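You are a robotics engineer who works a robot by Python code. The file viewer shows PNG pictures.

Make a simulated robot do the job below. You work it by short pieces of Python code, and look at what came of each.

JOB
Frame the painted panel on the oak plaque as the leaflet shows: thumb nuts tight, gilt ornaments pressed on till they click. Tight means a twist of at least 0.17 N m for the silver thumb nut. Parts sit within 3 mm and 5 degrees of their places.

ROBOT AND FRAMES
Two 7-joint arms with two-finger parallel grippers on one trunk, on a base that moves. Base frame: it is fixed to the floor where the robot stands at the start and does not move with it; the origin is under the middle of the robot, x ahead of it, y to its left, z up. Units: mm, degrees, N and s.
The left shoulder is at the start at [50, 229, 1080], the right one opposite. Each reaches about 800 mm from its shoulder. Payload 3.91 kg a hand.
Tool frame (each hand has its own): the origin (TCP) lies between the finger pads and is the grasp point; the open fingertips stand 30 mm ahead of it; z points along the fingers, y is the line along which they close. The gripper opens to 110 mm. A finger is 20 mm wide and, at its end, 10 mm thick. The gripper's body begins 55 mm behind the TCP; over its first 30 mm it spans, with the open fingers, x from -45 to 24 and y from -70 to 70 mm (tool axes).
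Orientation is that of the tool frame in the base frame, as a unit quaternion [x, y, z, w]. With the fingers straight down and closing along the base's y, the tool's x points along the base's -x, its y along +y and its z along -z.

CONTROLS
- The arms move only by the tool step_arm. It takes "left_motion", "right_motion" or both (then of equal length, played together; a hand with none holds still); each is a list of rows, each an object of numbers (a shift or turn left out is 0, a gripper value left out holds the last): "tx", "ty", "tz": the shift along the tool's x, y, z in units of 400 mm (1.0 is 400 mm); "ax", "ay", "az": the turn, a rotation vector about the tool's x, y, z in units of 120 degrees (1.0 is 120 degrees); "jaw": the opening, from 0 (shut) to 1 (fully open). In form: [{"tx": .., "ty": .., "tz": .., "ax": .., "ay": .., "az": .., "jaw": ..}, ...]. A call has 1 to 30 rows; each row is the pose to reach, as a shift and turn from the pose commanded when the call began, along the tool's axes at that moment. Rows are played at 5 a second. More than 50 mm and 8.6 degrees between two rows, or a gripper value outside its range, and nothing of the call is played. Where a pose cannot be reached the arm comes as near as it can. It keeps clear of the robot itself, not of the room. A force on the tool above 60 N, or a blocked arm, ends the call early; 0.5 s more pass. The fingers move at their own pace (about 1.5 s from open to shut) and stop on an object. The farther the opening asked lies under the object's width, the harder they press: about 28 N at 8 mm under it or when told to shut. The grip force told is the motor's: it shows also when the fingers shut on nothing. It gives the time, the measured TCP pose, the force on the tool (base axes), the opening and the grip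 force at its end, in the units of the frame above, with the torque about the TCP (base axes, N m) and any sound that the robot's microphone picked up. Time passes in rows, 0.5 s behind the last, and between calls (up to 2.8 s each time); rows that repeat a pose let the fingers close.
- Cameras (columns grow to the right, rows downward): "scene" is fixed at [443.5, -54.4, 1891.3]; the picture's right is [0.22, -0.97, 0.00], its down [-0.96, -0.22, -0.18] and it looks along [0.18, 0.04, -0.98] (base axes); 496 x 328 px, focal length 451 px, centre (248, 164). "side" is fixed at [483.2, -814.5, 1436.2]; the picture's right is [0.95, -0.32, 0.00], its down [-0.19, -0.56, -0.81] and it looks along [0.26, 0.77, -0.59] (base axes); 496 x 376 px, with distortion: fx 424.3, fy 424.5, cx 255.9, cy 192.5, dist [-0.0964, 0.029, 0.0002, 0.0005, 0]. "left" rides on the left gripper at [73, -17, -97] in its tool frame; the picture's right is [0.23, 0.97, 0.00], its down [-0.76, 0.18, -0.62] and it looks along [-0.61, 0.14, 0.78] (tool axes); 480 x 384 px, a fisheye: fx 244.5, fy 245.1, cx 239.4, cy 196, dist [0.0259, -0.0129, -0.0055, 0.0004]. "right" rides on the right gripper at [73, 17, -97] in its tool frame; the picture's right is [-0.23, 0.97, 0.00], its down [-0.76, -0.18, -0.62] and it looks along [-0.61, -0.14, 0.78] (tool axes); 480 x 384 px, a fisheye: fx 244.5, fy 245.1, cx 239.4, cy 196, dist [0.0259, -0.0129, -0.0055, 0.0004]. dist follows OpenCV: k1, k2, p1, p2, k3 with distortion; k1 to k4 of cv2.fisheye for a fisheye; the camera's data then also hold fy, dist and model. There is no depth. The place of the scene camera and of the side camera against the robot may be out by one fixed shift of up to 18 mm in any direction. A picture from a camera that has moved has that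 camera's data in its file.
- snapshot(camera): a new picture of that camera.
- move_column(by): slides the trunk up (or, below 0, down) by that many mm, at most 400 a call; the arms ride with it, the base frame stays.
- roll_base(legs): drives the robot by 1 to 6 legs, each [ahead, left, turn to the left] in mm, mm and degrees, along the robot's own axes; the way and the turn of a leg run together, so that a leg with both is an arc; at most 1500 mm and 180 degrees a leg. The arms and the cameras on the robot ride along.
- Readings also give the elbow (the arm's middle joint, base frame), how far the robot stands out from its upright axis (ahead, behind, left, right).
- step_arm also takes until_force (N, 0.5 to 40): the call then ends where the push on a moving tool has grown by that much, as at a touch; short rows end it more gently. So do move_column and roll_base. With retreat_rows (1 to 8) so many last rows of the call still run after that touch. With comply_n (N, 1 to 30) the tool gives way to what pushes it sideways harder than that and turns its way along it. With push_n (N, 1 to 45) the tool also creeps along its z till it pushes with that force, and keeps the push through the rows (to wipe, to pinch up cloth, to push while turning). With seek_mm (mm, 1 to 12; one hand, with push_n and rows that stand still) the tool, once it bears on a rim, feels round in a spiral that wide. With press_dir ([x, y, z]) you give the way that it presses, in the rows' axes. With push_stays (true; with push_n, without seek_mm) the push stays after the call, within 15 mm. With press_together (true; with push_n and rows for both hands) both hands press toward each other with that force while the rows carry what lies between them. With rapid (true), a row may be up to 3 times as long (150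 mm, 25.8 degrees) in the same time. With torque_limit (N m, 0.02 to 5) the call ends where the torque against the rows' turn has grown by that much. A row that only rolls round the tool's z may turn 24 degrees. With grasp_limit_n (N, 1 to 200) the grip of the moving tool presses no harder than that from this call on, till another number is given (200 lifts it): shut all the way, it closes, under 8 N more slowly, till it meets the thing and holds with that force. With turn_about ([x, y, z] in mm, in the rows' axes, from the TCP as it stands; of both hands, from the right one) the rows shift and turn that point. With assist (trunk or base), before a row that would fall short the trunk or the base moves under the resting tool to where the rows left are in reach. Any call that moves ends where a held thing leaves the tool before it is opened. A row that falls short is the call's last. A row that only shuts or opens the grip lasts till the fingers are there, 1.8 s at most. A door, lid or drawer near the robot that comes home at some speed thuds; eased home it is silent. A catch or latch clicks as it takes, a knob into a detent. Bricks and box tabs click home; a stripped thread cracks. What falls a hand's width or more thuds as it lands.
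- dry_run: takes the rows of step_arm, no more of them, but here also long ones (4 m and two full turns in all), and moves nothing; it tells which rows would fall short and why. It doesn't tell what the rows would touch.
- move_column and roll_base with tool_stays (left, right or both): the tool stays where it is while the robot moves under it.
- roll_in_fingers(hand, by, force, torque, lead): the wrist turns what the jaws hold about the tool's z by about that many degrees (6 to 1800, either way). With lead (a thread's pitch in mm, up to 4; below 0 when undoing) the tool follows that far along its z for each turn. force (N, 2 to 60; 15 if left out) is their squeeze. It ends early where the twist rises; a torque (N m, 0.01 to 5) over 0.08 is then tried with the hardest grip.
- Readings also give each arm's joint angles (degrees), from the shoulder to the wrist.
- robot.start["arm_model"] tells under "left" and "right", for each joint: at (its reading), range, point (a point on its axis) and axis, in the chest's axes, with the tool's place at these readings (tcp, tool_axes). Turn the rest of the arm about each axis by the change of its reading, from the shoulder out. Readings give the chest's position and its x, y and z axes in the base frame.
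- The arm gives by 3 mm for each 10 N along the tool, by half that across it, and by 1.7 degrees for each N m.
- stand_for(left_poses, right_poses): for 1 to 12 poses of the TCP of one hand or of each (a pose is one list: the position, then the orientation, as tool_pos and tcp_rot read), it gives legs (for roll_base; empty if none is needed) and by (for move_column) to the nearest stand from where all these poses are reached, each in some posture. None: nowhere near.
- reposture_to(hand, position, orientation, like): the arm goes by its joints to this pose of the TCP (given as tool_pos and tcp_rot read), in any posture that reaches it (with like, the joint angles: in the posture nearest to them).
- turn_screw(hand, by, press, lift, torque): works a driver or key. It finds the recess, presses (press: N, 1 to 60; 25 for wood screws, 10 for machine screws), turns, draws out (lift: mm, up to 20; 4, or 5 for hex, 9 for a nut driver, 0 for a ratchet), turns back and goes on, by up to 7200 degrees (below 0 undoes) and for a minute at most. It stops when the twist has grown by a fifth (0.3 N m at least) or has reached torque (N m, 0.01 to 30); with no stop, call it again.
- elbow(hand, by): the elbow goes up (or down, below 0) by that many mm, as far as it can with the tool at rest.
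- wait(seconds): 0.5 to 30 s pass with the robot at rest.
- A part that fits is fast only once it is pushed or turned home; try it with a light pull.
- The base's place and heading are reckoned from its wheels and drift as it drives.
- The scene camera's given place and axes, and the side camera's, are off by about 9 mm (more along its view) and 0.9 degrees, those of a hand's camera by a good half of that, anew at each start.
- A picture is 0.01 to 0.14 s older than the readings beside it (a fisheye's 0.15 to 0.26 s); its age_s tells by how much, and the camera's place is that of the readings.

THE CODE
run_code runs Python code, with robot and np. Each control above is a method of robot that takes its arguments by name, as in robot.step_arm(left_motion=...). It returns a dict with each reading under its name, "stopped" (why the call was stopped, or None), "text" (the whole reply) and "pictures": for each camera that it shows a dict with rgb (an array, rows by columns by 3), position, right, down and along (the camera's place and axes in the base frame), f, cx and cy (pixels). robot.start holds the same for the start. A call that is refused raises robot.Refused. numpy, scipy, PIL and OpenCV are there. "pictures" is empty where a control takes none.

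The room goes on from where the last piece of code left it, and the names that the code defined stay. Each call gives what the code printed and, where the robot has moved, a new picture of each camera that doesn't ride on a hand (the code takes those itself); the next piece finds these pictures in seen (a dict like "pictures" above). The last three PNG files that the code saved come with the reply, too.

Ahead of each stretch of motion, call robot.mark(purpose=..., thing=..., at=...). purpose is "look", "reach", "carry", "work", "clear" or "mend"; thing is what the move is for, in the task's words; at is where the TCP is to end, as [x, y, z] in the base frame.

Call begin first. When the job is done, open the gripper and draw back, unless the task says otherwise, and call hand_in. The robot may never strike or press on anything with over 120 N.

Request:
begin()

```text
The code runs in /workdir/runs/start0.
time_s: 0.0
left_tool_pos: [395.6, 129.0, 1020.4]
left_tcp_rot: [0.0, 1.0, 0.0, 0.0]
left_force: [0.3, -0.2, 0.4]
left_moment: [0.01, 0.02, -0.01]
left_gripper_width: 110.4
left_finger_force: 0.0
left_joint angles: [98.3, 37.3, -75.2, 109.9, -76.6, 106.2, -104.6]
left_elbow: [305.7, 405.3, 1120.3]
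right_tool_pos: [404.1, -287.2, 1020.4]
right_tcp_rot: [0.001, 1.0, 0.001, 0.001]
right_force: [-0.2, -0.5, -1.1]
right_moment: [0.02, 0.03, -0.03]
right_gripper_width: 109.7
right_finger_force: 0.0
right_joint angles: [-28.5, 129.0, 36.2, 110.4, -57.8, 79.9, -141.0]
right_elbow: [163.8, -464.7, 1251.5]
trunk travel left (down, up): [-300.0, 203.0]
robot x, y, heading: [-4.4, 0.2, -0.2]
stands out: [451.0, 295.0, 466.0, 537.0]
chest position: [-0.2, -1.0, 1079.6]
chest axes: [[1.0, 0.0, 0.0], [0.0, 1.0, 0.0], [0.0, 0.0, 1.0]]
at 0 s; pictures: scene, side
```

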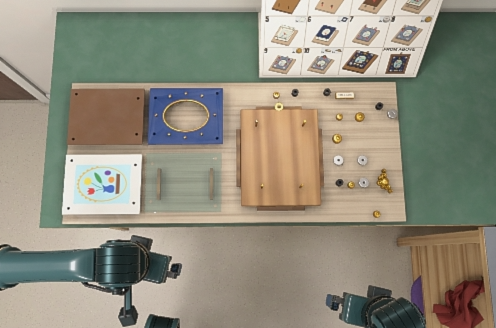

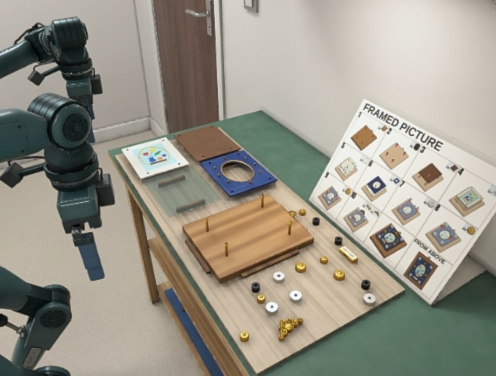

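```python
from PIL import Image
import cv2, json
print(robot.start.keys())
for k,v in robot.start.items():
    if k not in('pictures','text'): print(k, v)
P=robot.start['pictures']
for c in P:
    print(c,{k:v for k,v in P[c].items() if k!='rgb'})
def save(rgb,name,scale=1,box=None):
    im=Image.fromarray(np.asarray(rgb).astype(np.uint8))
    if box: im=im.crop(box)
    im=im.resize((int(im.width*scale),int(im.height*scale)),Image.LANCZOS)
    im.save(name)
save(P['scene']['rgb'],'a.png',4,(40,0,440,240))
save(P['side']['rgb'],'b.png',6,(296,80,496,320))
save(P['side']['rgb'],'c.png',4,(100,110,420,376))
```

```text
dict_keys(['stopped', 'text', 'time_s', 'left_tool_pos', 'left_tcp_rot', 'left_force', 'left_moment', 'left_gripper_width', 'left_finger_force', 'left_joint angles', 'left_elbow', 'right_tool_pos', 'right_tcp_rot', 'right_force', 'right_moment', 'right_gripper_width', 'right_finger_force', 'right_joint angles', 'right_elbow', 'trunk travel left (down, up)', 'robot x, y, heading', 'stands out', 'chest position', 'chest axes', 'pictures', 'arm_model'])
stopped None
time_s 0.0
left_tool_pos [395.6, 129.0, 1020.4]
left_tcp_rot [0.0, 1.0, 0.0, 0.0]
left_force [0.3, -0.2, 0.4]
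left_moment [0.01, 0.02, -0.01]
left_gripper_width 110.4
left_finger_force 0.0
left_joint angles [98.3, 37.3, -75.2, 109.9, -76.6, 106.2, -104.6]
left_elbow [305.7, 405.3, 1120.3]
right_tool_pos [404.1, -287.2, 1020.4]
right_tcp_rot [0.001, 1.0, 0.001, 0.001]
right_force [-0.2, -0.5, -1.1]
right_moment [0.02, 0.03, -0.03]
right_gripper_width 109.7
right_finger_force 0.0
right_joint angles [-28.5, 129.0, 36.2, 110.4, -57.8, 79.9, -141.0]
right_elbow [163.8, -464.7, 1251.5]
trunk travel left (down, up) [-300.0, 203.0]
robot x, y, heading [-4.4, 0.2, -0.2]
stands out [451.0, 295.0, 466.0, 537.0]
chest position [-0.2, -1.0, 1079.6]
chest axes [[1.0, 0.0, 0.0], [0.0, 1.0, 0.0], [0.0, 0.0, 1.0]]
arm_model {'left': {'at': [98.31, 37.35, -75.16, 109.91, -76.56, 106.17, -104.62], 'range': [[-66.0, 170.0], [-23.0, 147.0], [-147.0, 147.0], [2.0, 144.0], [-164.0, 164.0], [-115.0, 115.0], [-172.0, 172.0]], 'point': [[50.0, 164.6, 0.0], [50.0, 229.0, 0.0], [123.2, 285.4, 10.7], [304.7, 401.7, 42.4], [346.5, 318.7, 73.6], [396.0, 129.1, 130.5], [396.1, 129.1, 75.5]], 'axis': [[0.0, -1.0, 0.0], [-0.1445, 0.0, 0.9895], [-0.7867, -0.6066, -0.1149], [0.2935, -0.2037, -0.934], [-0.2428, 0.9291, -0.2789], [0.9675, 0.2528, 0.0], [-0.0001, 0.0004, 1.0]], 'slides': [False, False, False, False, False, False, False], 'tcp': [396.1, 129.0, -59.5], 'tool_axes': [[-1.0, -0.0004, -0.0001], [-0.0004, 1.0, -0.0004], [0.0001, -0.0004, -1.0]]}, 'right': {'at': [-28.5, 128.96, 36.23, 110.39, -57.84, 79.9, -140.96], 'range': [[-66.0, 170.0], [-23.0, 147.0], [-147.0, 147.0], [2.0, 144.0], [-164.0, 164.0], [-115.0, 115.0], [-172.0, 172.0]], 'point': [[50.0, -164.6, 0.0], [50.0, -229.0, 0.0], [77.9, -301.3, 51.4], [161.6, -462.6, 171.7], [247.1, -415.2, 165.4], [403.3, -288.9, 129.8], [403.4, -288.9, 74.8]],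 'axis': [[0.0, -1.0, 0.0], [-0.8788, 0.0, 0.4771], [0.3, -0.7776, 0.5526], [-0.2201, 0.5072, 0.8332], [0.7656, 0.6192, -0.1747], [-0.6289, 0.7775, -0.0005], [0.0008, 0.0, -1.0]], 'slides': [False, False, False, False, False, False, False], 'tcp': [403.5, -288.9, -60.2], 'tool_axes': [[-1.0, 0.0011, -0.0008], [0.0011, 1.0, 0.0], [0.0008, 0.0, -1.0]]}}
scene {'position': array([ 443.5,  -54.4, 1891.3]), 'right': array([ 0.2226, -0.9749,  0.    ]), 'down': array([-0.9581, -0.2187, -0.1848]), 'along': array([ 0.1801,  0.0411, -0.9828]), 'f': 450.6, 'cx': 248.0, 'cy': 164.0, 'age_s': 0.038}
right {'position': array([ 331.7, -270.2, 1115.1]), 'right': array([2.274e-01, 9.738e-01, 5.000e-04]), 'down': array([ 0.7617, -0.1782,  0.6229]), 'along': array([ 0.6068, -0.1412, -0.7823]), 'f': 244.5, 'cx': 239.4, 'cy': 196.0, 'fy': 245.1, 'dist': array([ 0.0259, -0.0129, -0.0055,  0.0004]), 'model': 'fisheye', 'age_s': 0.213}
left {'position': array([ 323.9,  112. , 1116.9]), 'right': array([-0.2289,  0.9735, -0.0011]), 'down': array([0.7609, 0.1796, 0.6236]), 'along': array([ 0.6072,  0.1418, -0.7818]), 'f': 244.5, 'cx': 239.4, 'cy': 196.0, 'fy': 245.1, 'dist': array([ 0.0259, -0.0129, -0.0055,  0.0004]), 'model': 'fisheye', 'age_s': 0.233}
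side {'position': array([ 483.2, -814.5, 1436.2]), 'right': array([ 0.9466, -0.3225,  0.    ]), 'down': array([-0.1899, -0.5574, -0.8082]), 'along': array([ 0.2606,  0.765 , -0.5889]), 'f': 424.3, 'cx': 255.9, 'cy': 192.5, 'fy': 424.5, 'dist': array([-0.0964,  0.029 ,  0.0002,  0.0005,  0.    ]), 'model': 'radial', 'age_s': 0.041}
at 0 s; pictures: a.png, b.png, c.png
```

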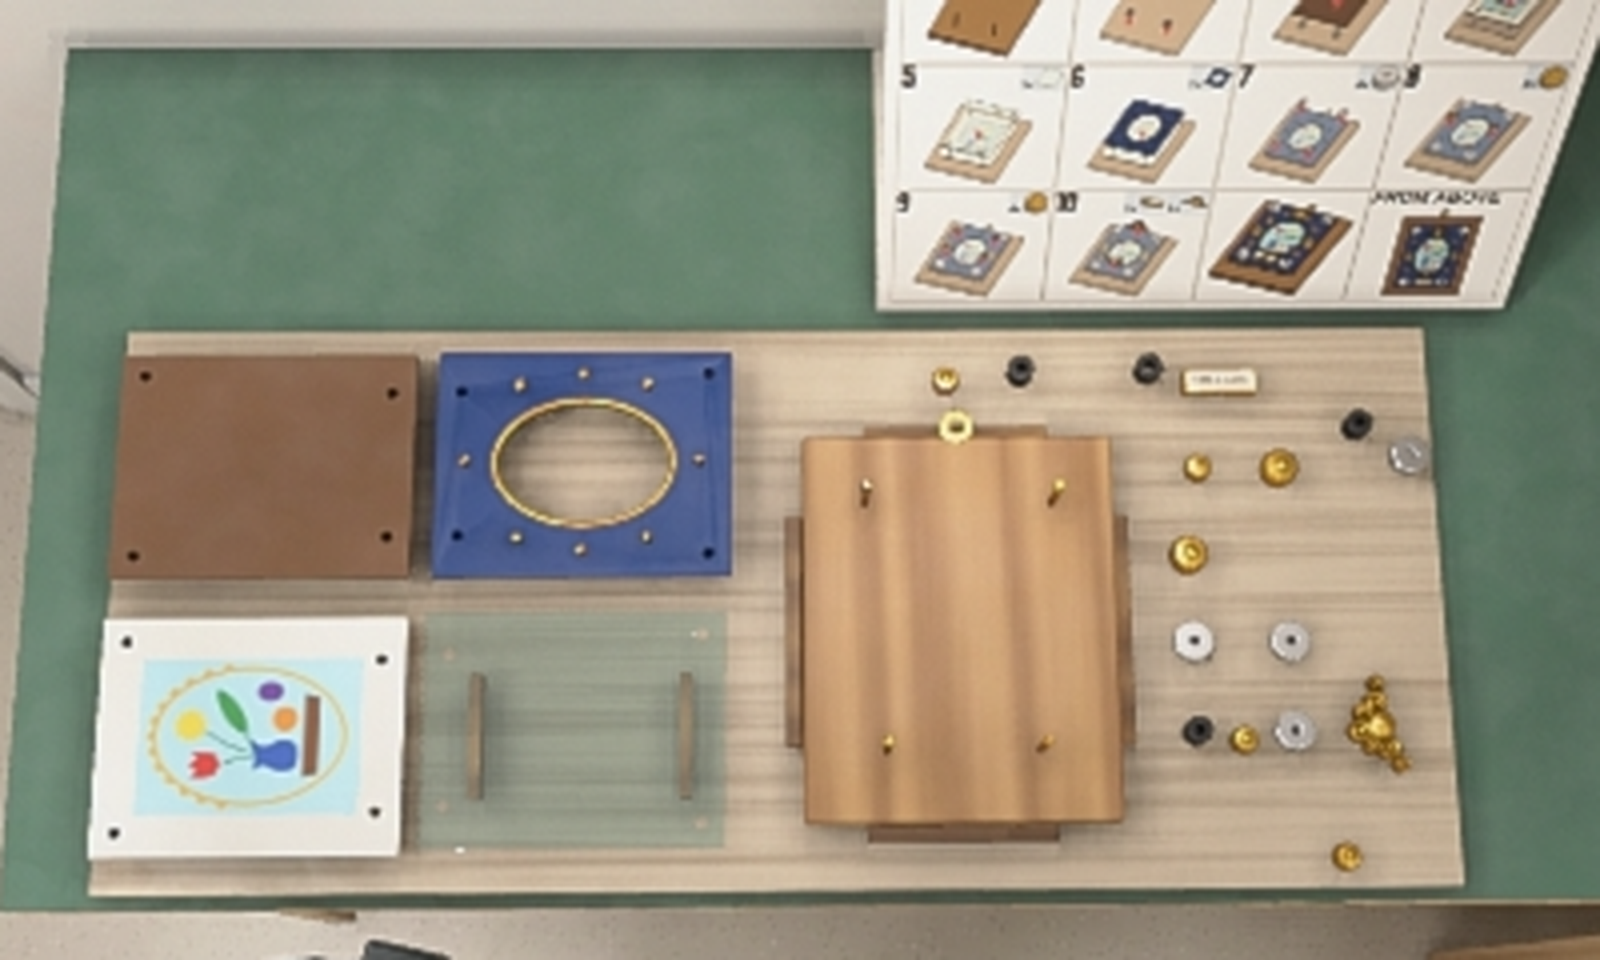

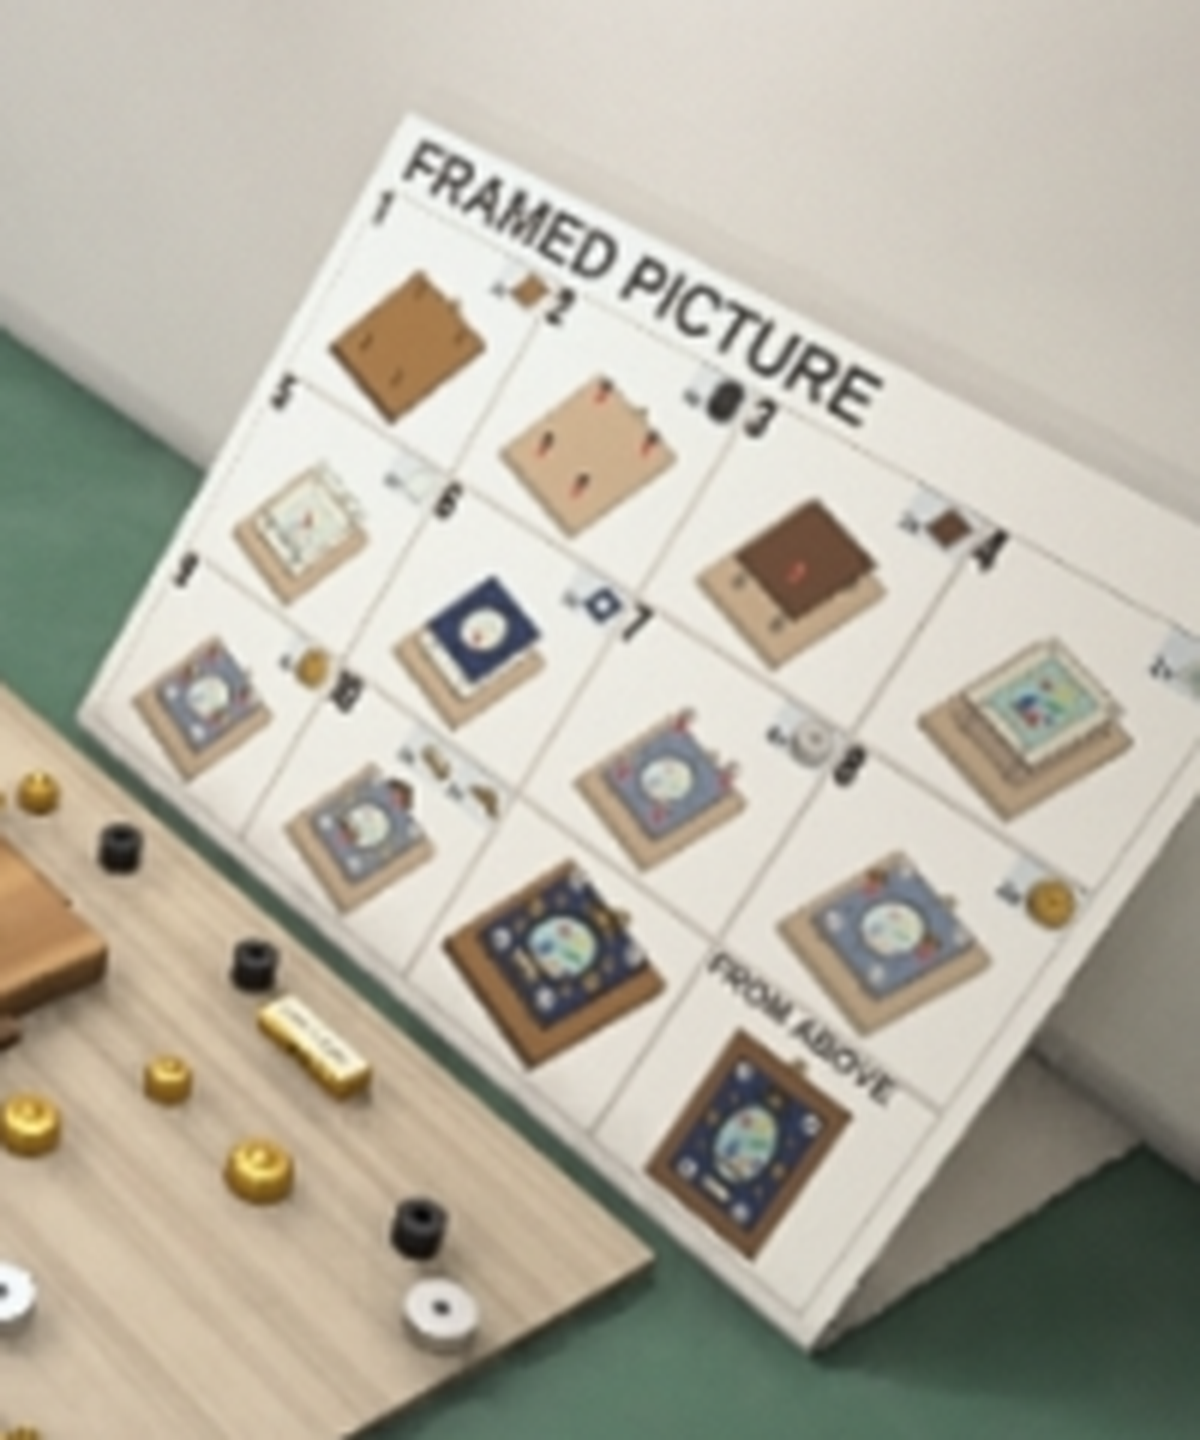

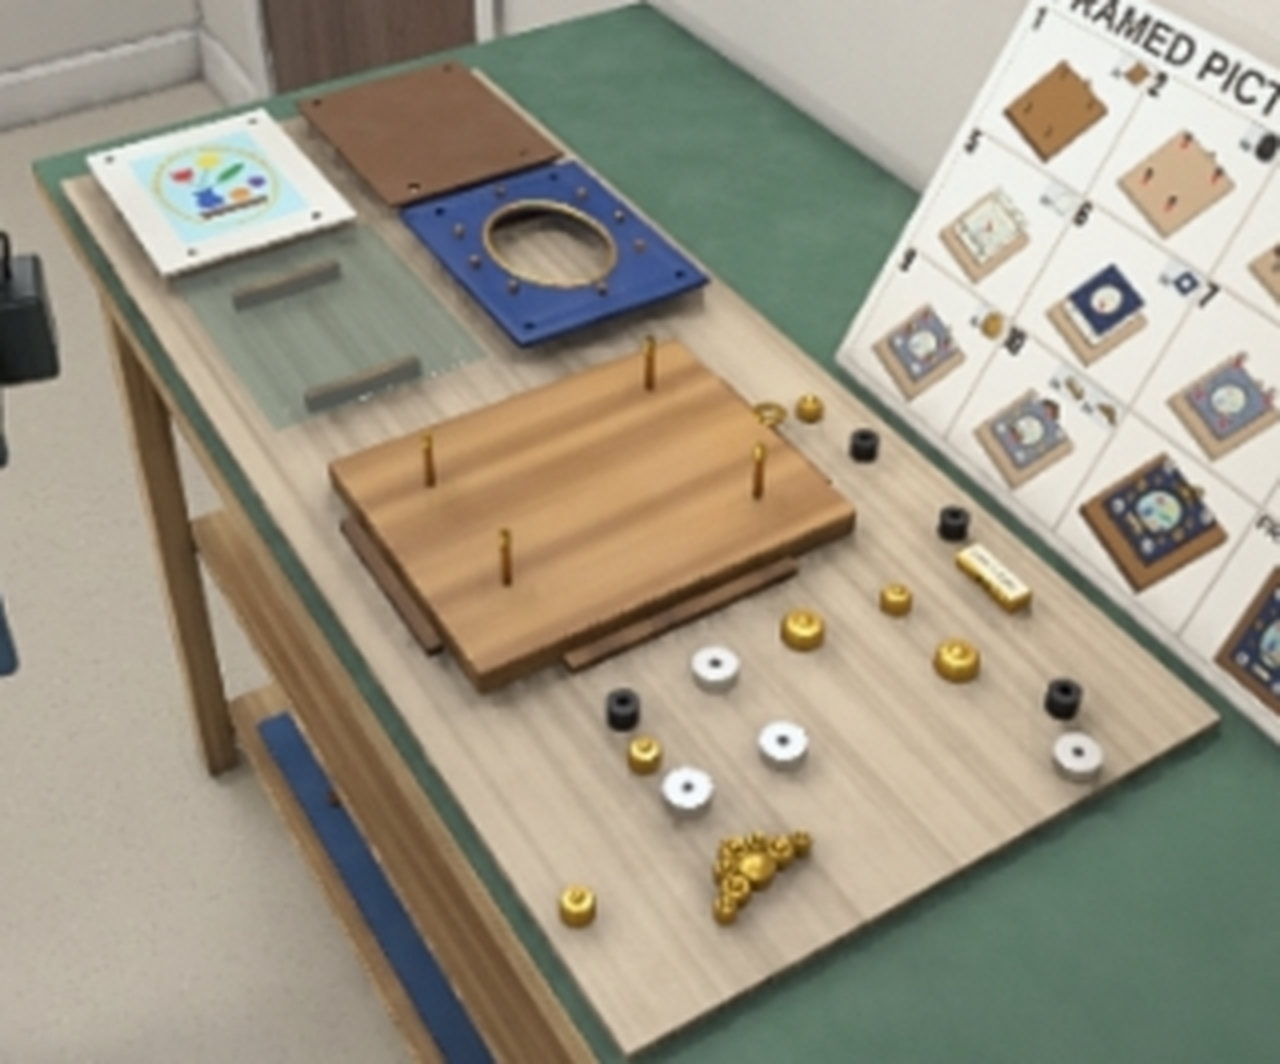

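```python
save(P['left']['rgb'],'a.png',3)
save(P['right']['rgb'],'b.png',3)
r=robot.snapshot(camera='scene'); print(r.keys(), r['text'])
```

```text
dict_keys(['stopped', 'text', 'taken', 'pictures']) taken
at 0 s; pictures: a.png, b.png
```

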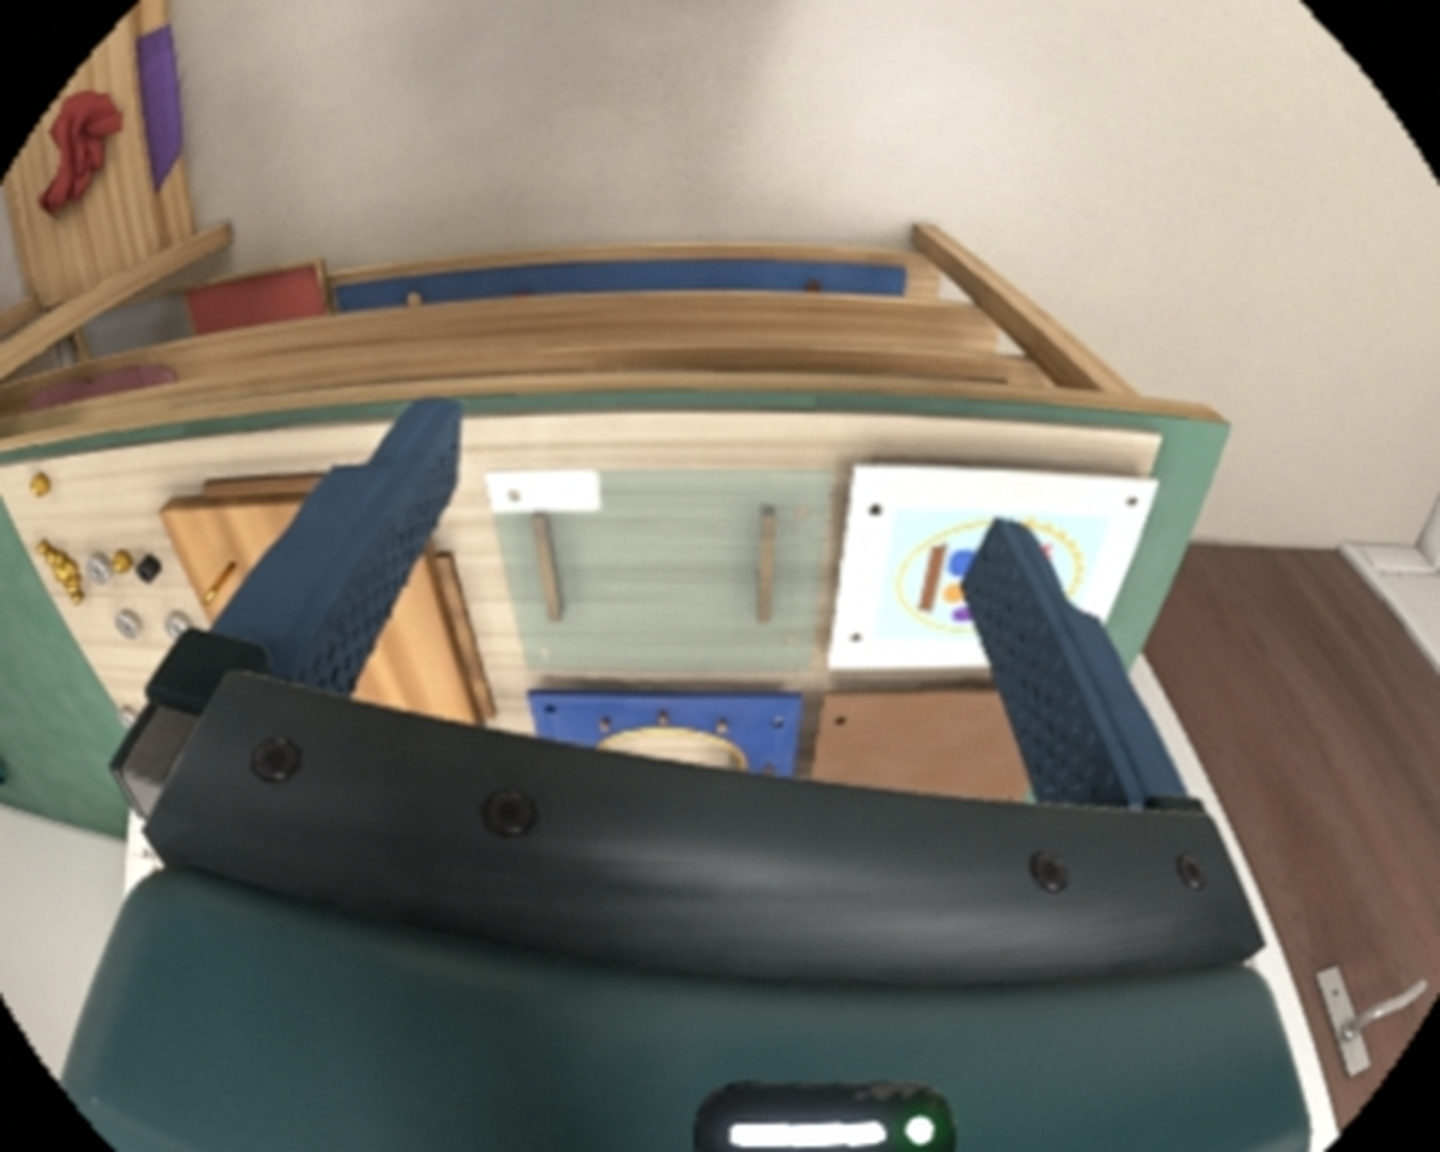

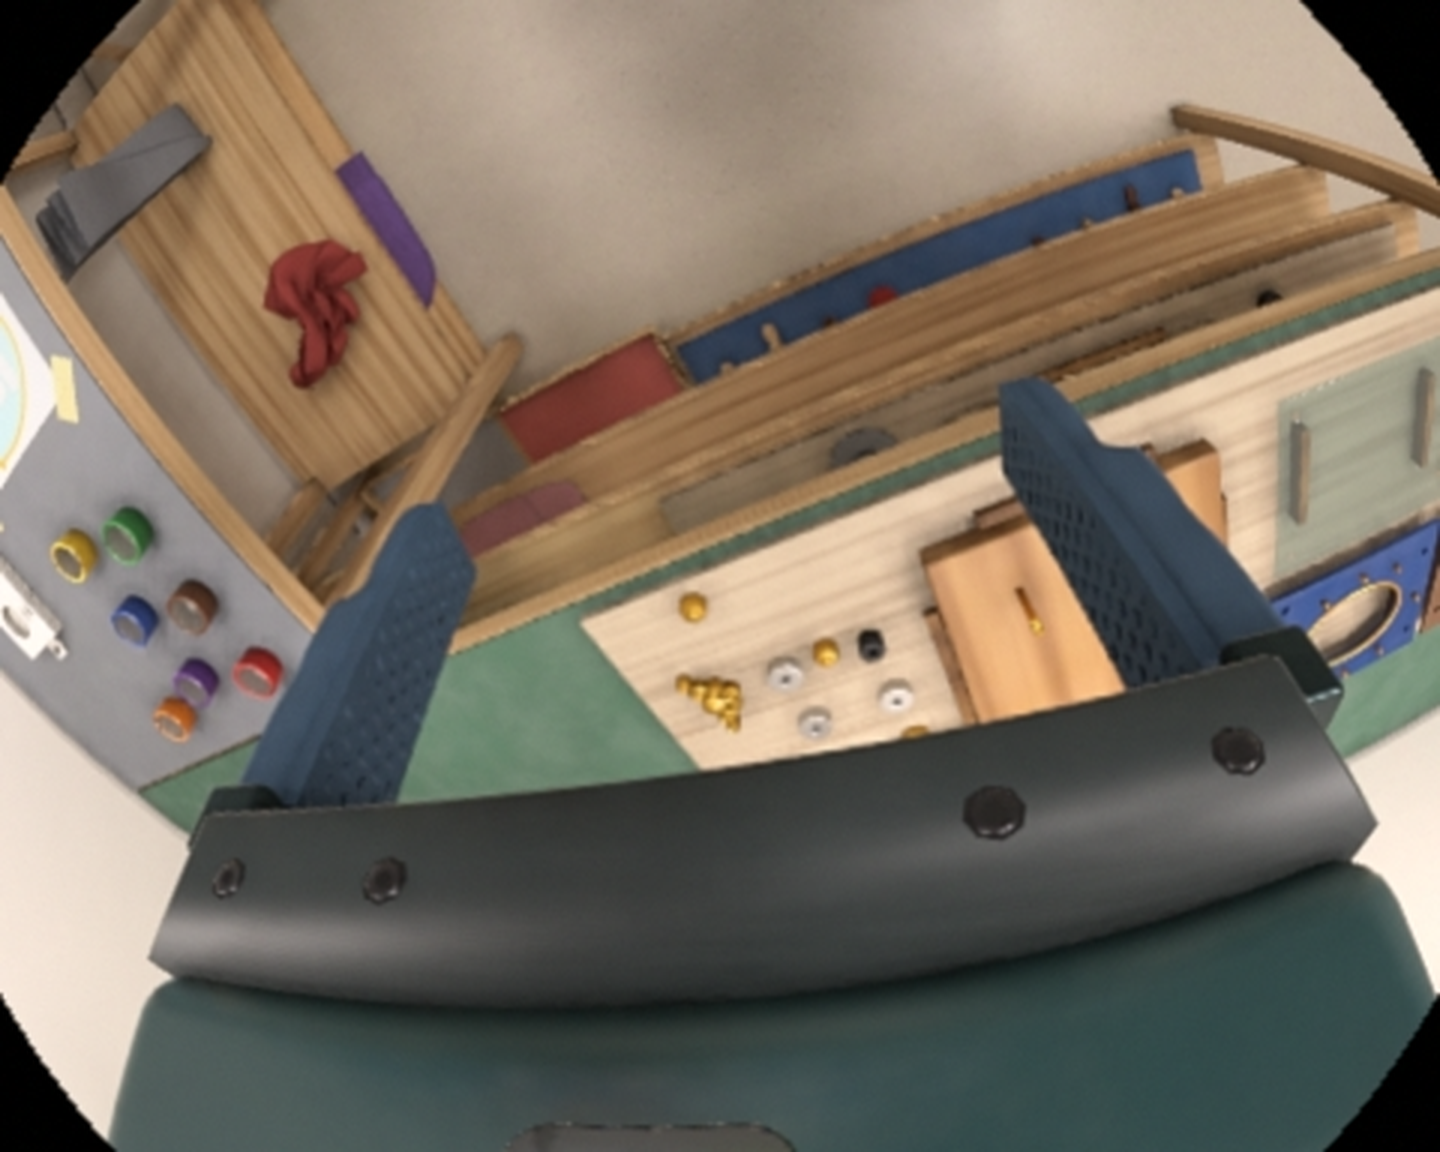

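```python
from scipy.spatial.transform import Rotation as Rot
from scipy.optimize import least_squares
np.set_printoptions(precision=2,suppress=True,linewidth=150)
def camR(c):
    M=np.array([c['right'],c['down'],c['along']],float)
    U,_,Vt=np.linalg.svd(M); return U@Vt
def Kof(c): return np.array([[c['f'],0,c['cx']],[0,c.get('fy',c['f']),c['cy']],[0,0,1.]])
def projc(c,X):
    X=np.atleast_2d(X); m=c.get('model')
    fx,fy=c['f'],c.get('fy',c['f'])
    if m=='fisheye':
        r=np.hypot(X[:,0],X[:,1])+1e-12; th=np.arctan2(r,X[:,2]); k=c['dist']
        td=th*(1+k[0]*th**2+k[1]*th**4+k[2]*th**6+k[3]*th**8)
        x=td*X[:,0]/r; y=td*X[:,1]/r
    else:
        x=X[:,0]/X[:,2]; y=X[:,1]/X[:,2]
        if m=='radial':
            k=c['dist']; r2=x*x+y*y; d=1+k[0]*r2+k[1]*r2**2+k[4]*r2**3
            x,y=x*d+2*k[2]*x*y+k[3]*(r2+2*x*x), y*d+k[2]*(r2+2*y*y)+2*k[3]*x*y
    return np.stack([fx*x+c['cx'],fy*y+c['cy']],1)
def proj(c,Pw):
    Pw=np.atleast_2d(np.array(Pw,float))
    return projc(c,(Pw-np.array(c['position']))@camR(c).T)
def rayc(c,uv):
    m=c.get('model'); fx,fy=c['f'],c.get('fy',c['f'])
    x=(uv[0]-c['cx'])/fx; y=(uv[1]-c['cy'])/fy
    if m=='fisheye':
        td=np.hypot(x,y)+1e-12; th=td; k=c['dist']
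        for _ in range(30): th=td/(1+k[0]*th**2+k[1]*th**4+k[2]*th**6+k[3]*th**8)
        return np.array([np.sin(th)*x/td,np.sin(th)*y/td,np.cos(th)])
    if m=='radial':
        p=cv2.undistortPoints(np.array([[uv]],float),Kof(c),np.array(c['dist']))[0,0]; x,y=p
    d=np.array([x,y,1.]); return d/np.linalg.norm(d)
def ray(c,uv): return camR(c).T@rayc(c,uv)
def onz(c,uv,z):
    d=ray(c,uv); p=np.array(c['position']); return p+d*(z-p[2])/d[2]
def tri(obs):
    A=np.zeros((3,3)); b=np.zeros(3)
    for c,uv in obs:
        d=ray(c,uv); M=np.eye(3)-np.outer(d,d); A+=M; b+=M@np.array(c['position'])
    X=np.linalg.solve(A,b)
    return X,[np.round(proj(c,X)[0]-uv,1) for c,uv in obs]
sc=lambda x,y:np.array([40+x/4-.5,y/4-.5])
sd=lambda x,y:np.array([100+x/4-.5,110+y/4-.5])
hh=lambda x,y:np.array([x/3-.5,y/3-.5])
S,D,L,R=P['scene'],P['side'],P['left'],P['right']
pts={
'board NL':[(S,sc(88,893)),(D,sd(63,182)),(L,hh(1162,434))],
'board NR':[(S,sc(1464,884)),(D,sd(628,1052)),(R,hh(581,622))],
'board FR':[(S,sc(1423,328)),(D,sd(1220,717))],
'plaque NR':[(S,sc(1124,821)),(D,sd(477,677)),(R,hh(925,565)),(L,hh(163,511))],
'plaque NL':[(S,sc(805,821)),(D,sd(328,467)),(R,hh(1217,452))],
'plaque FR':[(S,sc(1111,437)),(D,sd(855,513))],
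'plaque FL':[(S,sc(803,437)),(D,sd(675,340))],
'panel NL':[(S,sc(88,857)),(D,sd(86,155)),(L,hh(1158,481))],
'panel NR':[(S,sc(400,854)),(D,sd(164,274)),(L,hh(853,465))],
'panel FR':[(S,sc(408,618)),(D,sd(356,215)),(L,hh(829,668))],
'panel FL':[(S,sc(105,620)),(D,sd(262,109))],
'frame NL':[(S,sc(432,575)),(D,sd(401,208)),(L,hh(802,695))],
'frame NR':[(S,sc(731,575)),(D,sd(521,343)),(L,hh(528,692))],
'frame FR':[(S,sc(731,353)),(D,sd(709,281))],
'nut':[(S,sc(1294,731)),(D,sd(688,787)),(R,hh(786,678))],
'nut2':[(S,sc(1193,640)),(D,sd(715,663)),(R,hh(896,698))],
'nut3':[(S,sc(1290,640)),(D,sd(783,741)),(R,hh(815,726))],
}
for k,o in pts.items():
    print(k,*tri(o), ' SD', tri(o[:2])[0])
```

```text
board NL [419.45 414.02 751.85] [array([ 3. , -6.7]), array([-3.6, -0.3]), array([ 1.7, -3.4])]  SD [415.68 419.31 745.72]
board NR [ 609.33 -428.77  754.54] [array([ 2.5, -3.5]), array([-3.4, -1.4]), array([-0.5, -3.1])]  SD [ 608.22 -428.03  744.78]
board FR [ 971.94 -345.52  738.99] [array([ 1.5, -2.6]), array([-3.5,  1.3])]  SD [ 971.94 -345.52  738.99]
plaque NR [ 602.75 -207.97  771.45] [array([ 1.8, -5.5]), array([-2.1, -2.2]), array([ 0.1, -2.4]), array([-1.4, -4.2])]  SD [ 598.2  -208.03  762.79]
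plaque NL [556.89 -15.79 769.67] [array([ 2.3, -4.6]), array([-3.2, -0.9]), array([-0.5, -3.5])]  SD [554.85 -12.78 761.66]
plaque FR [ 843.34 -152.62  759.49] [array([ 1.3, -3. ]), array([-3.3,  1.2])]  SD [ 843.34 -152.62  759.49]
plaque FL [800.63  44.33 758.53] [array([ 1.4, -3.7]), array([-3.6,  1.2])]  SD [800.63  44.33 758.53]
panel NL [441.35 410.59 774.41] [array([ 3.3, -6.7]), array([-3.6, -0.4]), array([ 2. , -3.5])]  SD [437.65 416.9  767.44]
panel NR [483.58 223.96 773.17] [array([ 2.7, -5.7]), array([-3.4, -0.8]), array([ 1.2, -4.2])]  SD [480.53 228.85 765.01]
panel FR [627.94 257.63 774.  ] [array([ 2.9, -5.2]), array([-3.3, -1.2]), array([ 0.7, -3.8])]  SD [626.75 264.12 762.6 ]
panel FL [583.96 453.11 762.42] [array([ 1.5, -4.9]), array([-3.9,  0.9])]  SD [583.96 453.11 762.42]
frame NL [658.38 249.33 775.66] [array([ 3. , -5.2]), array([-3.9, -0.3]), array([ 1. , -2.2])]  SD [658.06 255.15 767.1 ]
frame NR [699.97  65.21 773.01] [array([ 2.4, -4.8]), array([-3.6, -1.1]), array([ 0.2, -3.4])]  SD [699.51  68.54 763.32]
frame FR [847.51 103.86 757.24] [array([ 1.5, -3.8]), array([-3.6,  1.3])]  SD [847.51 103.86 757.24]
nut [ 680.85 -306.44  763.31] [array([ 2.9, -4. ]), array([-3.9, -1.3]), array([-0.4, -3.1])]  SD [ 680.59 -304.72  752.96]
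nut2 [ 723.88 -233.04  761.45] [array([ 2.7, -3.6]), array([-3.5, -0.7]), array([-0.1, -2.4])]  SD [ 724.09 -230.9   752.91]
nut3 [ 737.58 -294.04  761.86] [array([ 2.9, -3.6]), array([-3.6, -1.1]), array([-0.2, -2.6])]  SD [ 738.08 -292.19  752.07]
at 0 s; pictures: none, as the robot has not moved
```

```python
th=np.radians(12.7)
U=np.array([np.cos(th),np.sin(th),0]);V=np.array([-np.sin(th),np.cos(th),0]);Z=np.array([0,0,1.])
def uv(p): p=np.array(p); return np.array([p@U,p@V,p[2]])
sd0=lambda x,y:np.array([x,y],float)
print('left leg foot L',uv(onz(L,hh(915,226),0)),uv(onz(L,hh(935,224),0)), 'R',uv(onz(R,hh(1175,107),0)), 'D',uv(onz(D,sd(212,775),0)))
print('right leg foot',uv(onz(L,hh(228,224),0)),uv(onz(R,hh(510,335),0)),uv(onz(R,hh(522,345),0)))
print('shelf corner',*[uv(tri(o)[0]) for o in [[(L,hh(905,267)),(R,hh(1195,150)),(D,sd(258,722))],[(L,hh(335,286)),(R,hh(677,345))],[(L,hh(322,260)),(R,hh(660,333))]]])
print('table corner',uv(tri([(L,hh(1229,425)),(D,sd(32,162)),(S,sc(0,908))])[0]))
print('table edge', uv(onz(L,hh(700,395),745)),uv(onz(R,hh(800,535),745)))
print('side bench', uv(tri([(L,hh(160,190)),(R,hh(432,305))])[0]), uv(tri([(L,hh(170,25)),(R,hh(362,152))])[0]))
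save(P['scene']['rgb'],'a.png',3)
save(P['side']['rgb'],'b.png',3)
```

```text
left leg foot L [530.69 332.37   0.  ] [524.53 363.33   0.  ] R [510.23 333.36   0.  ] D [526.37 326.1    0.  ]
right leg foot [ 459.71 -784.58    0.  ] [ 448.92 -798.72    0.  ] [ 473.27 -790.6     0.  ]
shelf corner [576.99 307.2   70.38] [ 581.1  -558.61   56.91] [ 540.76 -567.47   71.61]
table corner [490.83 369.38 744.62]
table edge [501.97  28.38 745.  ] [ 512.67 -402.02  745.  ]
side bench [ 348.22 -842.62   90.94] [  76.7  -826.8    36.04]
at 0 s; pictures: a.png, b.png
```

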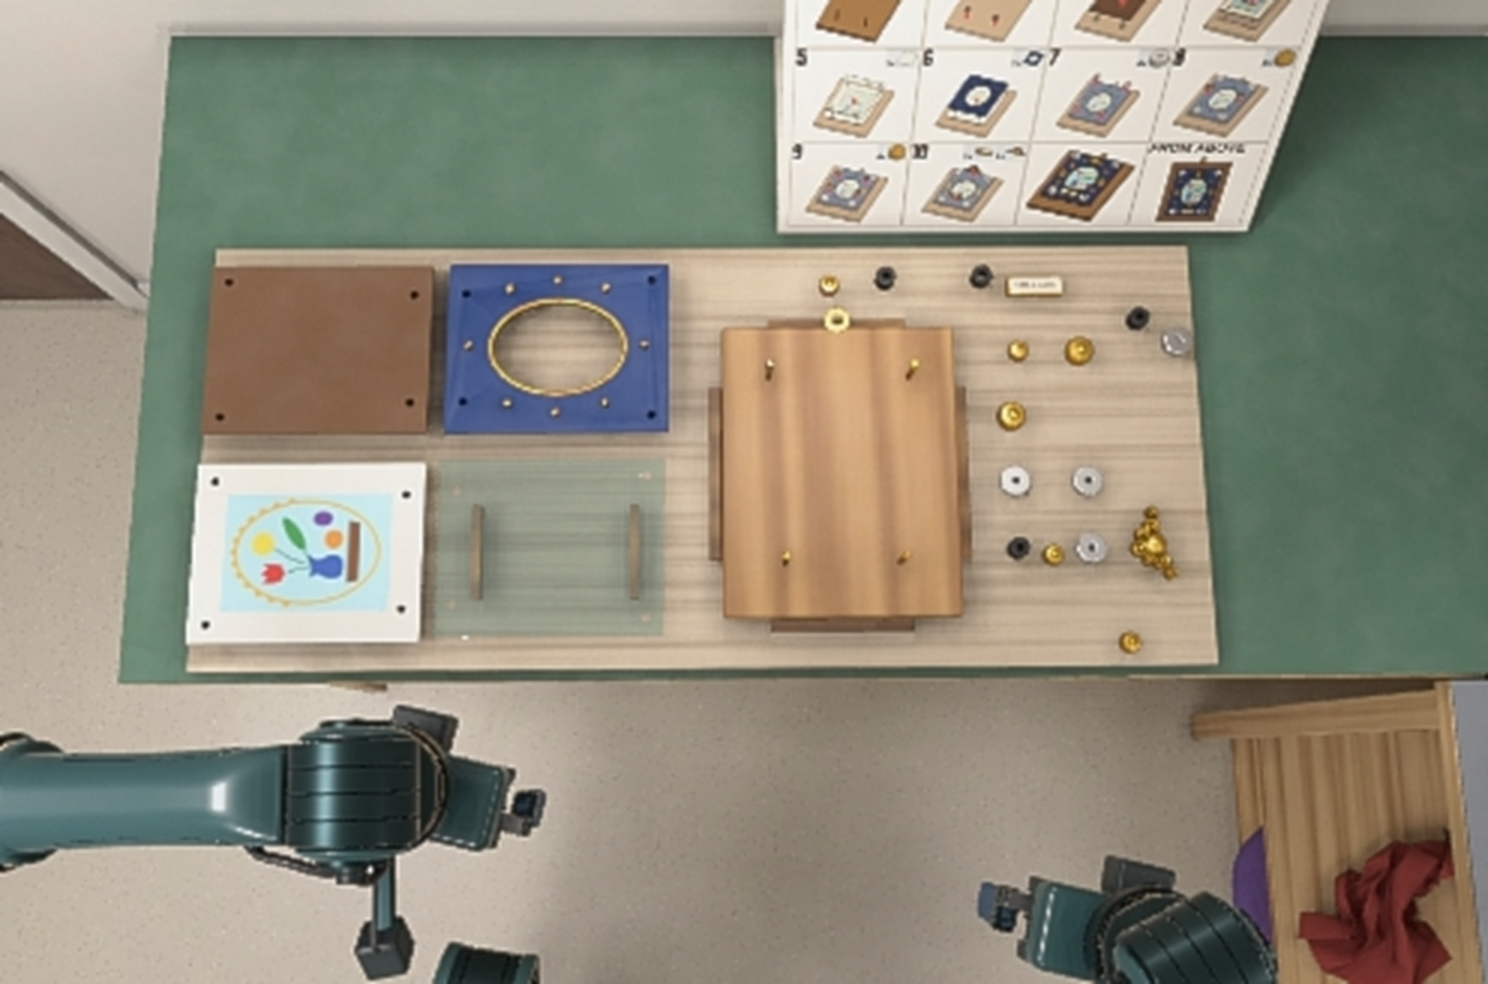

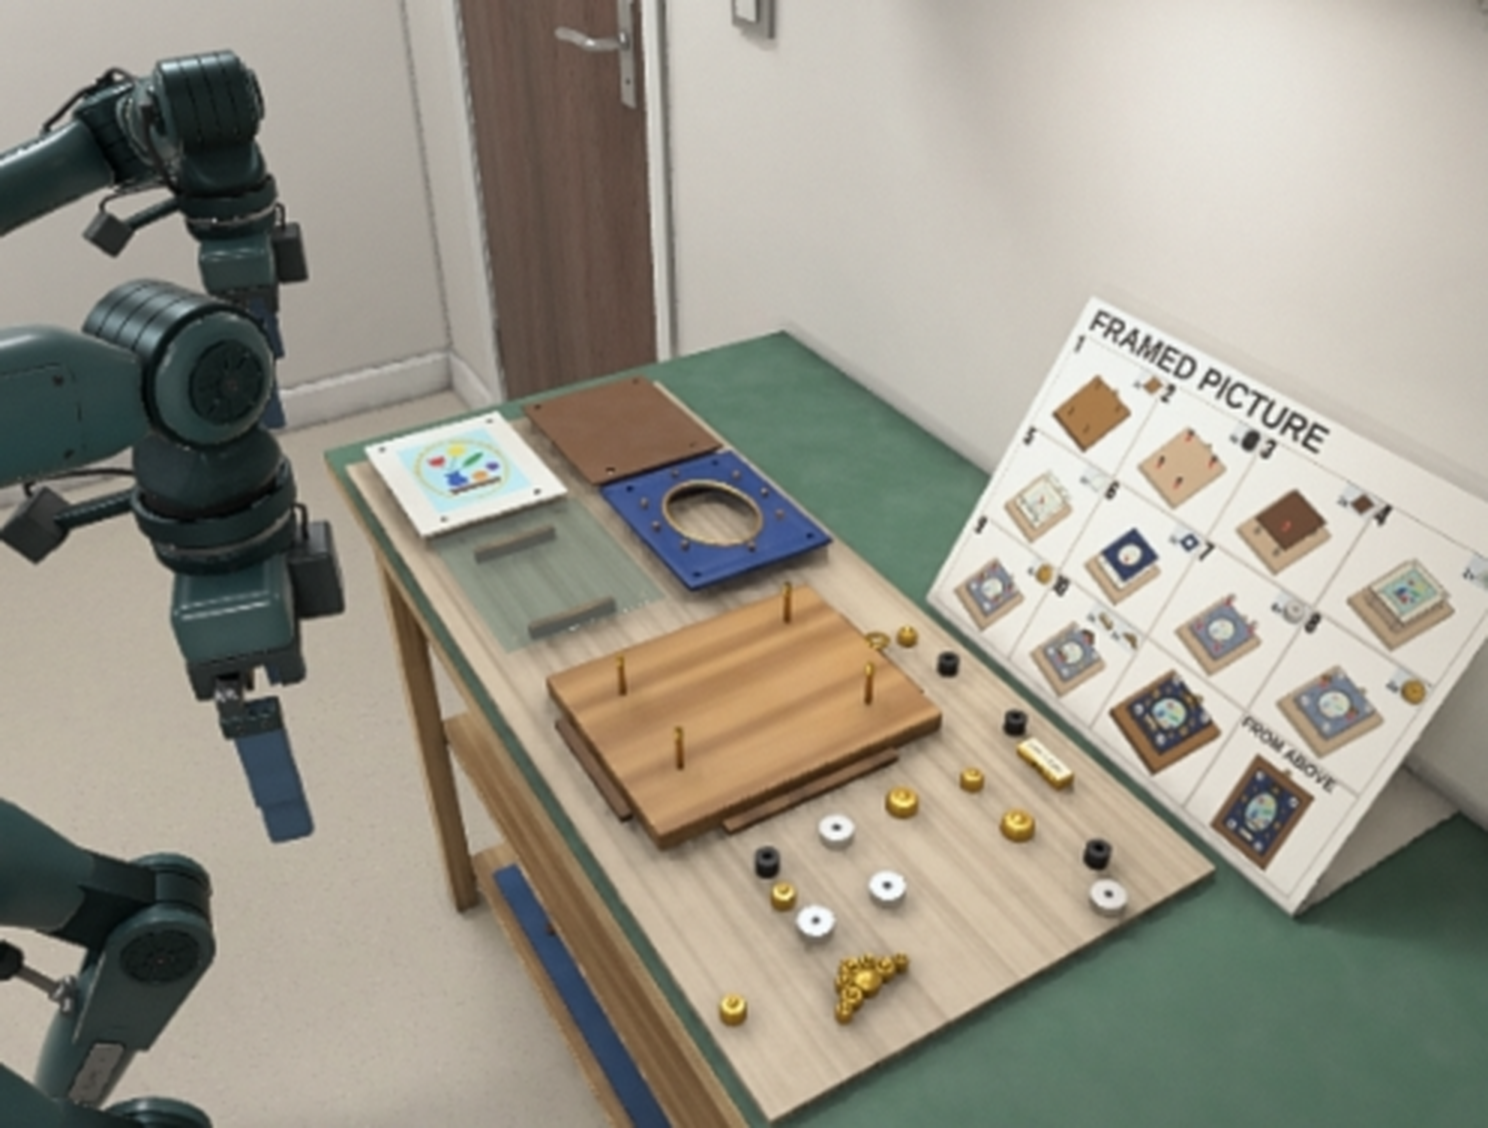

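```python
print('left cam proj', proj(S,L['position'])*3, proj(D,L['position'])*3)
print('right cam proj', proj(S,R['position'])*3, proj(D,R['position'])*3)
print('left box', tri([(S,hh(385,948)),(D,hh(107,230))]))
print('knee', tri([(S,hh(487,975)),(D,hh(150,900))]))
for y in (-80,-50,0):
    d=ray(D,hh(214,940)); p=D['position']; print('knee front at y',y,p+d*(y-p[1])/d[1])
    d=ray(D,hh(160,958)); p=D['position']; print('knee axis at y',y,p+d*(y-p[1])/d[1])
for z in (400,500,600,700): print(z,onz(S,hh(487,944),z))
print('right fingertip proj', proj(D,[404,-287-60,990])*3,proj(S,[404,-287+60,990])*3)
# leaflet
print('leaflet BL',uv(tri([(S,hh(778,232)),(D,hh(927,598))])[0]),'BR',uv(tri([(S,hh(1249,231)),(D,hh(1295,914))])[0]))
sl=lambda x,y:np.array([296+x/6-.5,80+y/6-.5])
for a,b in [((908,76),(283,392)),((1078,76),(447,497)),((1247,76),(636,622)),((1411,76),(848,768)),((903,202),(185,570)),((1066,202),(345,693))]:
    print(uv(tri([(S,sc(*a)),(D,sl(*b))])[0]))
```

```text
left cam proj [[401.96 892.77]] [[119.36 248.3 ]]
right cam proj [[1085.72 1040.47]] [[ 70.98 544.52]]
left box (array([ 308.18,  111.55, 1133.47]), [array([ 1.3, -6.9]), array([-5.6,  0.1])])
knee (array([161.34, 150.92, 450.4 ]), [array([-0.1,  0.8]), array([ 0.8, -0.2])])
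knee front at y -80 [268.55 -80.   626.38]
knee axis at y -80 [225.17 -80.   620.29]
knee front at y -50 [259.78 -50.   593.3 ]
knee axis at y -50 [214.63 -50.   586.96]
knee front at y 0 [245.17   0.   538.17]
knee axis at y 0 [197.06   0.   531.42]
400 [183.99 166.44 400.  ]
500 [201.39 151.63 500.  ]
600 [218.79 136.82 600.  ]
700 [236.2  122.01 700.  ]
right fingertip proj [[296.7  817.81]] [[991.34 867.54]]
leaflet BL [ 888.74 -183.    736.96] BR [ 888.66 -609.25  736.6 ]
[ 976.9  -198.05  887.18]
[ 975.41 -300.68  889.28]
[ 975.68 -403.1   888.53]
[ 977.5  -503.64  884.86]
[ 931.47 -197.67  810.38]
[ 931.95 -302.67  808.83]
at 0 s; pictures: none, as the robot has not moved
```

```python
AM=robot.start['arm_model']
def fk(hand,q,full=False):
    m=AM[hand]; Rm=np.eye(3); t=np.zeros(3); pts=[];axs=[]
    for i in range(7):
        a=np.array(m['axis'][i]); a=a/np.linalg.norm(a); p=np.array(m['point'][i])
        pts.append(Rm@p+t); axs.append(Rm@a)
        Ri=cv2.Rodrigues(a*np.radians(q[i]-m['at'][i]))[0]
        t=Rm@(p-Ri@p)+t; Rm=Rm@Ri
    T=Rm@np.array(m['tcp'])+t; Rt=Rm@np.array(m['tool_axes']).T
    return (T,Rt,np.array(pts),np.array(axs)) if full else (T,Rt)
def ik(hand,p,Rt,q0,it=60,center=0.0):
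    lo,hi=np.array(AM[hand]['range']).T; q=np.array(q0,float)
    for k in range(it):
        T,Rc,pts,axs=fk(hand,q,True)
        e=np.r_[p-T,200*Rot.from_matrix(Rt@Rc.T).as_rotvec()]
        if np.linalg.norm(e)<0.3 and (center==0 or k>it-15): break
        J=np.vstack([np.cross(axs,T-pts).T,200*axs.T])
        n=np.linalg.norm(e); 
        if n>80: e=e*80/n
        x=(q-(lo+hi)/2)/((hi-lo)/2)
        w=1/(1+20*np.abs(x)**8)
        Jp=(J*w).T@np.linalg.inv((J*w)@J.T+30*np.eye(6))
        dq=Jp@e
        if center and k<it-15: dq+=(np.eye(7)-np.linalg.pinv(J)@J)@(-center*x**5)
        q=np.clip(q+np.degrees(dq),lo+1,hi-1)
    T,Rc=fk(hand,q)
    return q,np.linalg.norm(np.r_[p-T,200*Rot.from_matrix(Rt@Rc.T).as_rotvec()])
def Rz(d): return Rot.from_euler('z',d,degrees=True).as_matrix()
R0=np.diag([-1.,1,-1])
def Rdown(yaw,pitch=0):  # yaw: azimuth of tool -x (the way the camera looks); pitch>0 fingers lean that way
    return Rz(yaw)@Rot.from_euler('y',-pitch,degrees=True).as_matrix()@R0
print(Rdown(0,20))
QL=robot.start['left_joint angles'];QR=robot.start['right_joint angles']
def test(hand,p,yaw,u0,v0,pitch=0,zc=1080,q0=None):
    q,e=ik(hand,np.array([p[0]-u0,p[1]-v0,p[2]-zc]),Rdown(yaw,pitch),q0 if q0 is not None else (QL if hand=='left' else QR),it=70,center=0.3)
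    el=fk(hand,q,True)[2][3]
    return q,e,el
def sweep(hand,c,off,yaws,u0,v0,q0=None):
    for y in yaws:
        p=np.array(c)-off*np.array([np.cos(np.radians(y)),np.sin(np.radians(y)),0])
        q,e,el=test(hand,p,y,u0,v0,q0=q0); q0=q
        print(hand,y,p,np.round(q),round(e,1),np.round(el))
print('backing B'); 
sweep('right',[773,207,790],85,[0,45,90,135,180],260,207)
sweep('left',[773,207,790],85,[0,-45,-90],260,207)
print('frame B')
sweep('left',[773,2,790],85,[0,-45,-90,-135,-180],260,-20)
sweep('right',[773,2,790],85,[0,45,90],260,-20)
```

```text
[[-0.94  0.    0.34]
 [ 0.    1.    0.  ]
 [-0.34  0.   -0.94]]
backing B
right 0 [688. 207. 790.] [-65. 146.  57. 103. -82.  56. -96.] 204.4 [ 296. -388.  103.]
right 45 [712.9 146.9 790. ] [ -65.  146.   53.  100.  -79.   55. -152.] 156.6 [ 296. -389.  102.]
right 90 [773. 122. 790.] [ -65.  146.   61.   89.  -75.   60. -171.] 256.1 [ 296. -388.  104.]
right 135 [833.1 146.9 790. ] [ -65.  146.   86.   80.  -68.   73. -171.] 475.1 [ 294. -386.  112.]
right 180 [858. 207. 790.] [ -65.  146.  112.   86.  -64.   86. -171.] 650.8 [ 289. -387.  120.]
left 0 [688. 207. 790.] [  85.   14. -102.   92.  -96.   77. -101.] 0.0 [354. 283. -32.]
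left -45 [712.9 267.1 790. ] [  86.   23. -103.   93.  -95.   76. -153.] 0.0 [343. 330. -25.]
left -90 [773. 292. 790.] [  88.   21. -105.   80.  -90.   74. -171.] 137.7 [346. 323. -17.]
frame B
left 0 [688.   2. 790.] [  85.   18. -102.   95.  -96.   77. -102.] 0.0 [350. 304. -32.]
left -45 [712.9  62.1 790. ] [  86.   26. -103.   95.  -95.   76. -155.] 0.0 [336. 349. -25.]
left -90 [773.  87. 790.] [  88.   24. -106.   82.  -90.   73. -171.] 142.8 [340. 339. -15.]
left -135 [833.1  62.1 790. ] [  84.   14. -100.   62.  -90.   76. -171.] 336.0 [353. 286. -34.]
left -180 [858.   2. 790.] [  82.    1.  -96.   43.  -90.   78. -171.] 510.6 [357. 215. -45.]
right 0 [688.   2. 790.] [-65. 146.  59. 102. -82.  57. -94.] 226.6 [ 296. -388.  103.]
right 45 [712.9 -58.1 790. ] [ -65.  146.   55.   99.  -79.   56. -149.] 178.0 [ 296. -389.  102.]
right 90 [773. -83. 790.] [ -65.  146.   62.   88.  -75.   60. -171.] 267.1 [ 296. -388.  104.]
at 0 s; pictures: none, as the robot has not moved
```

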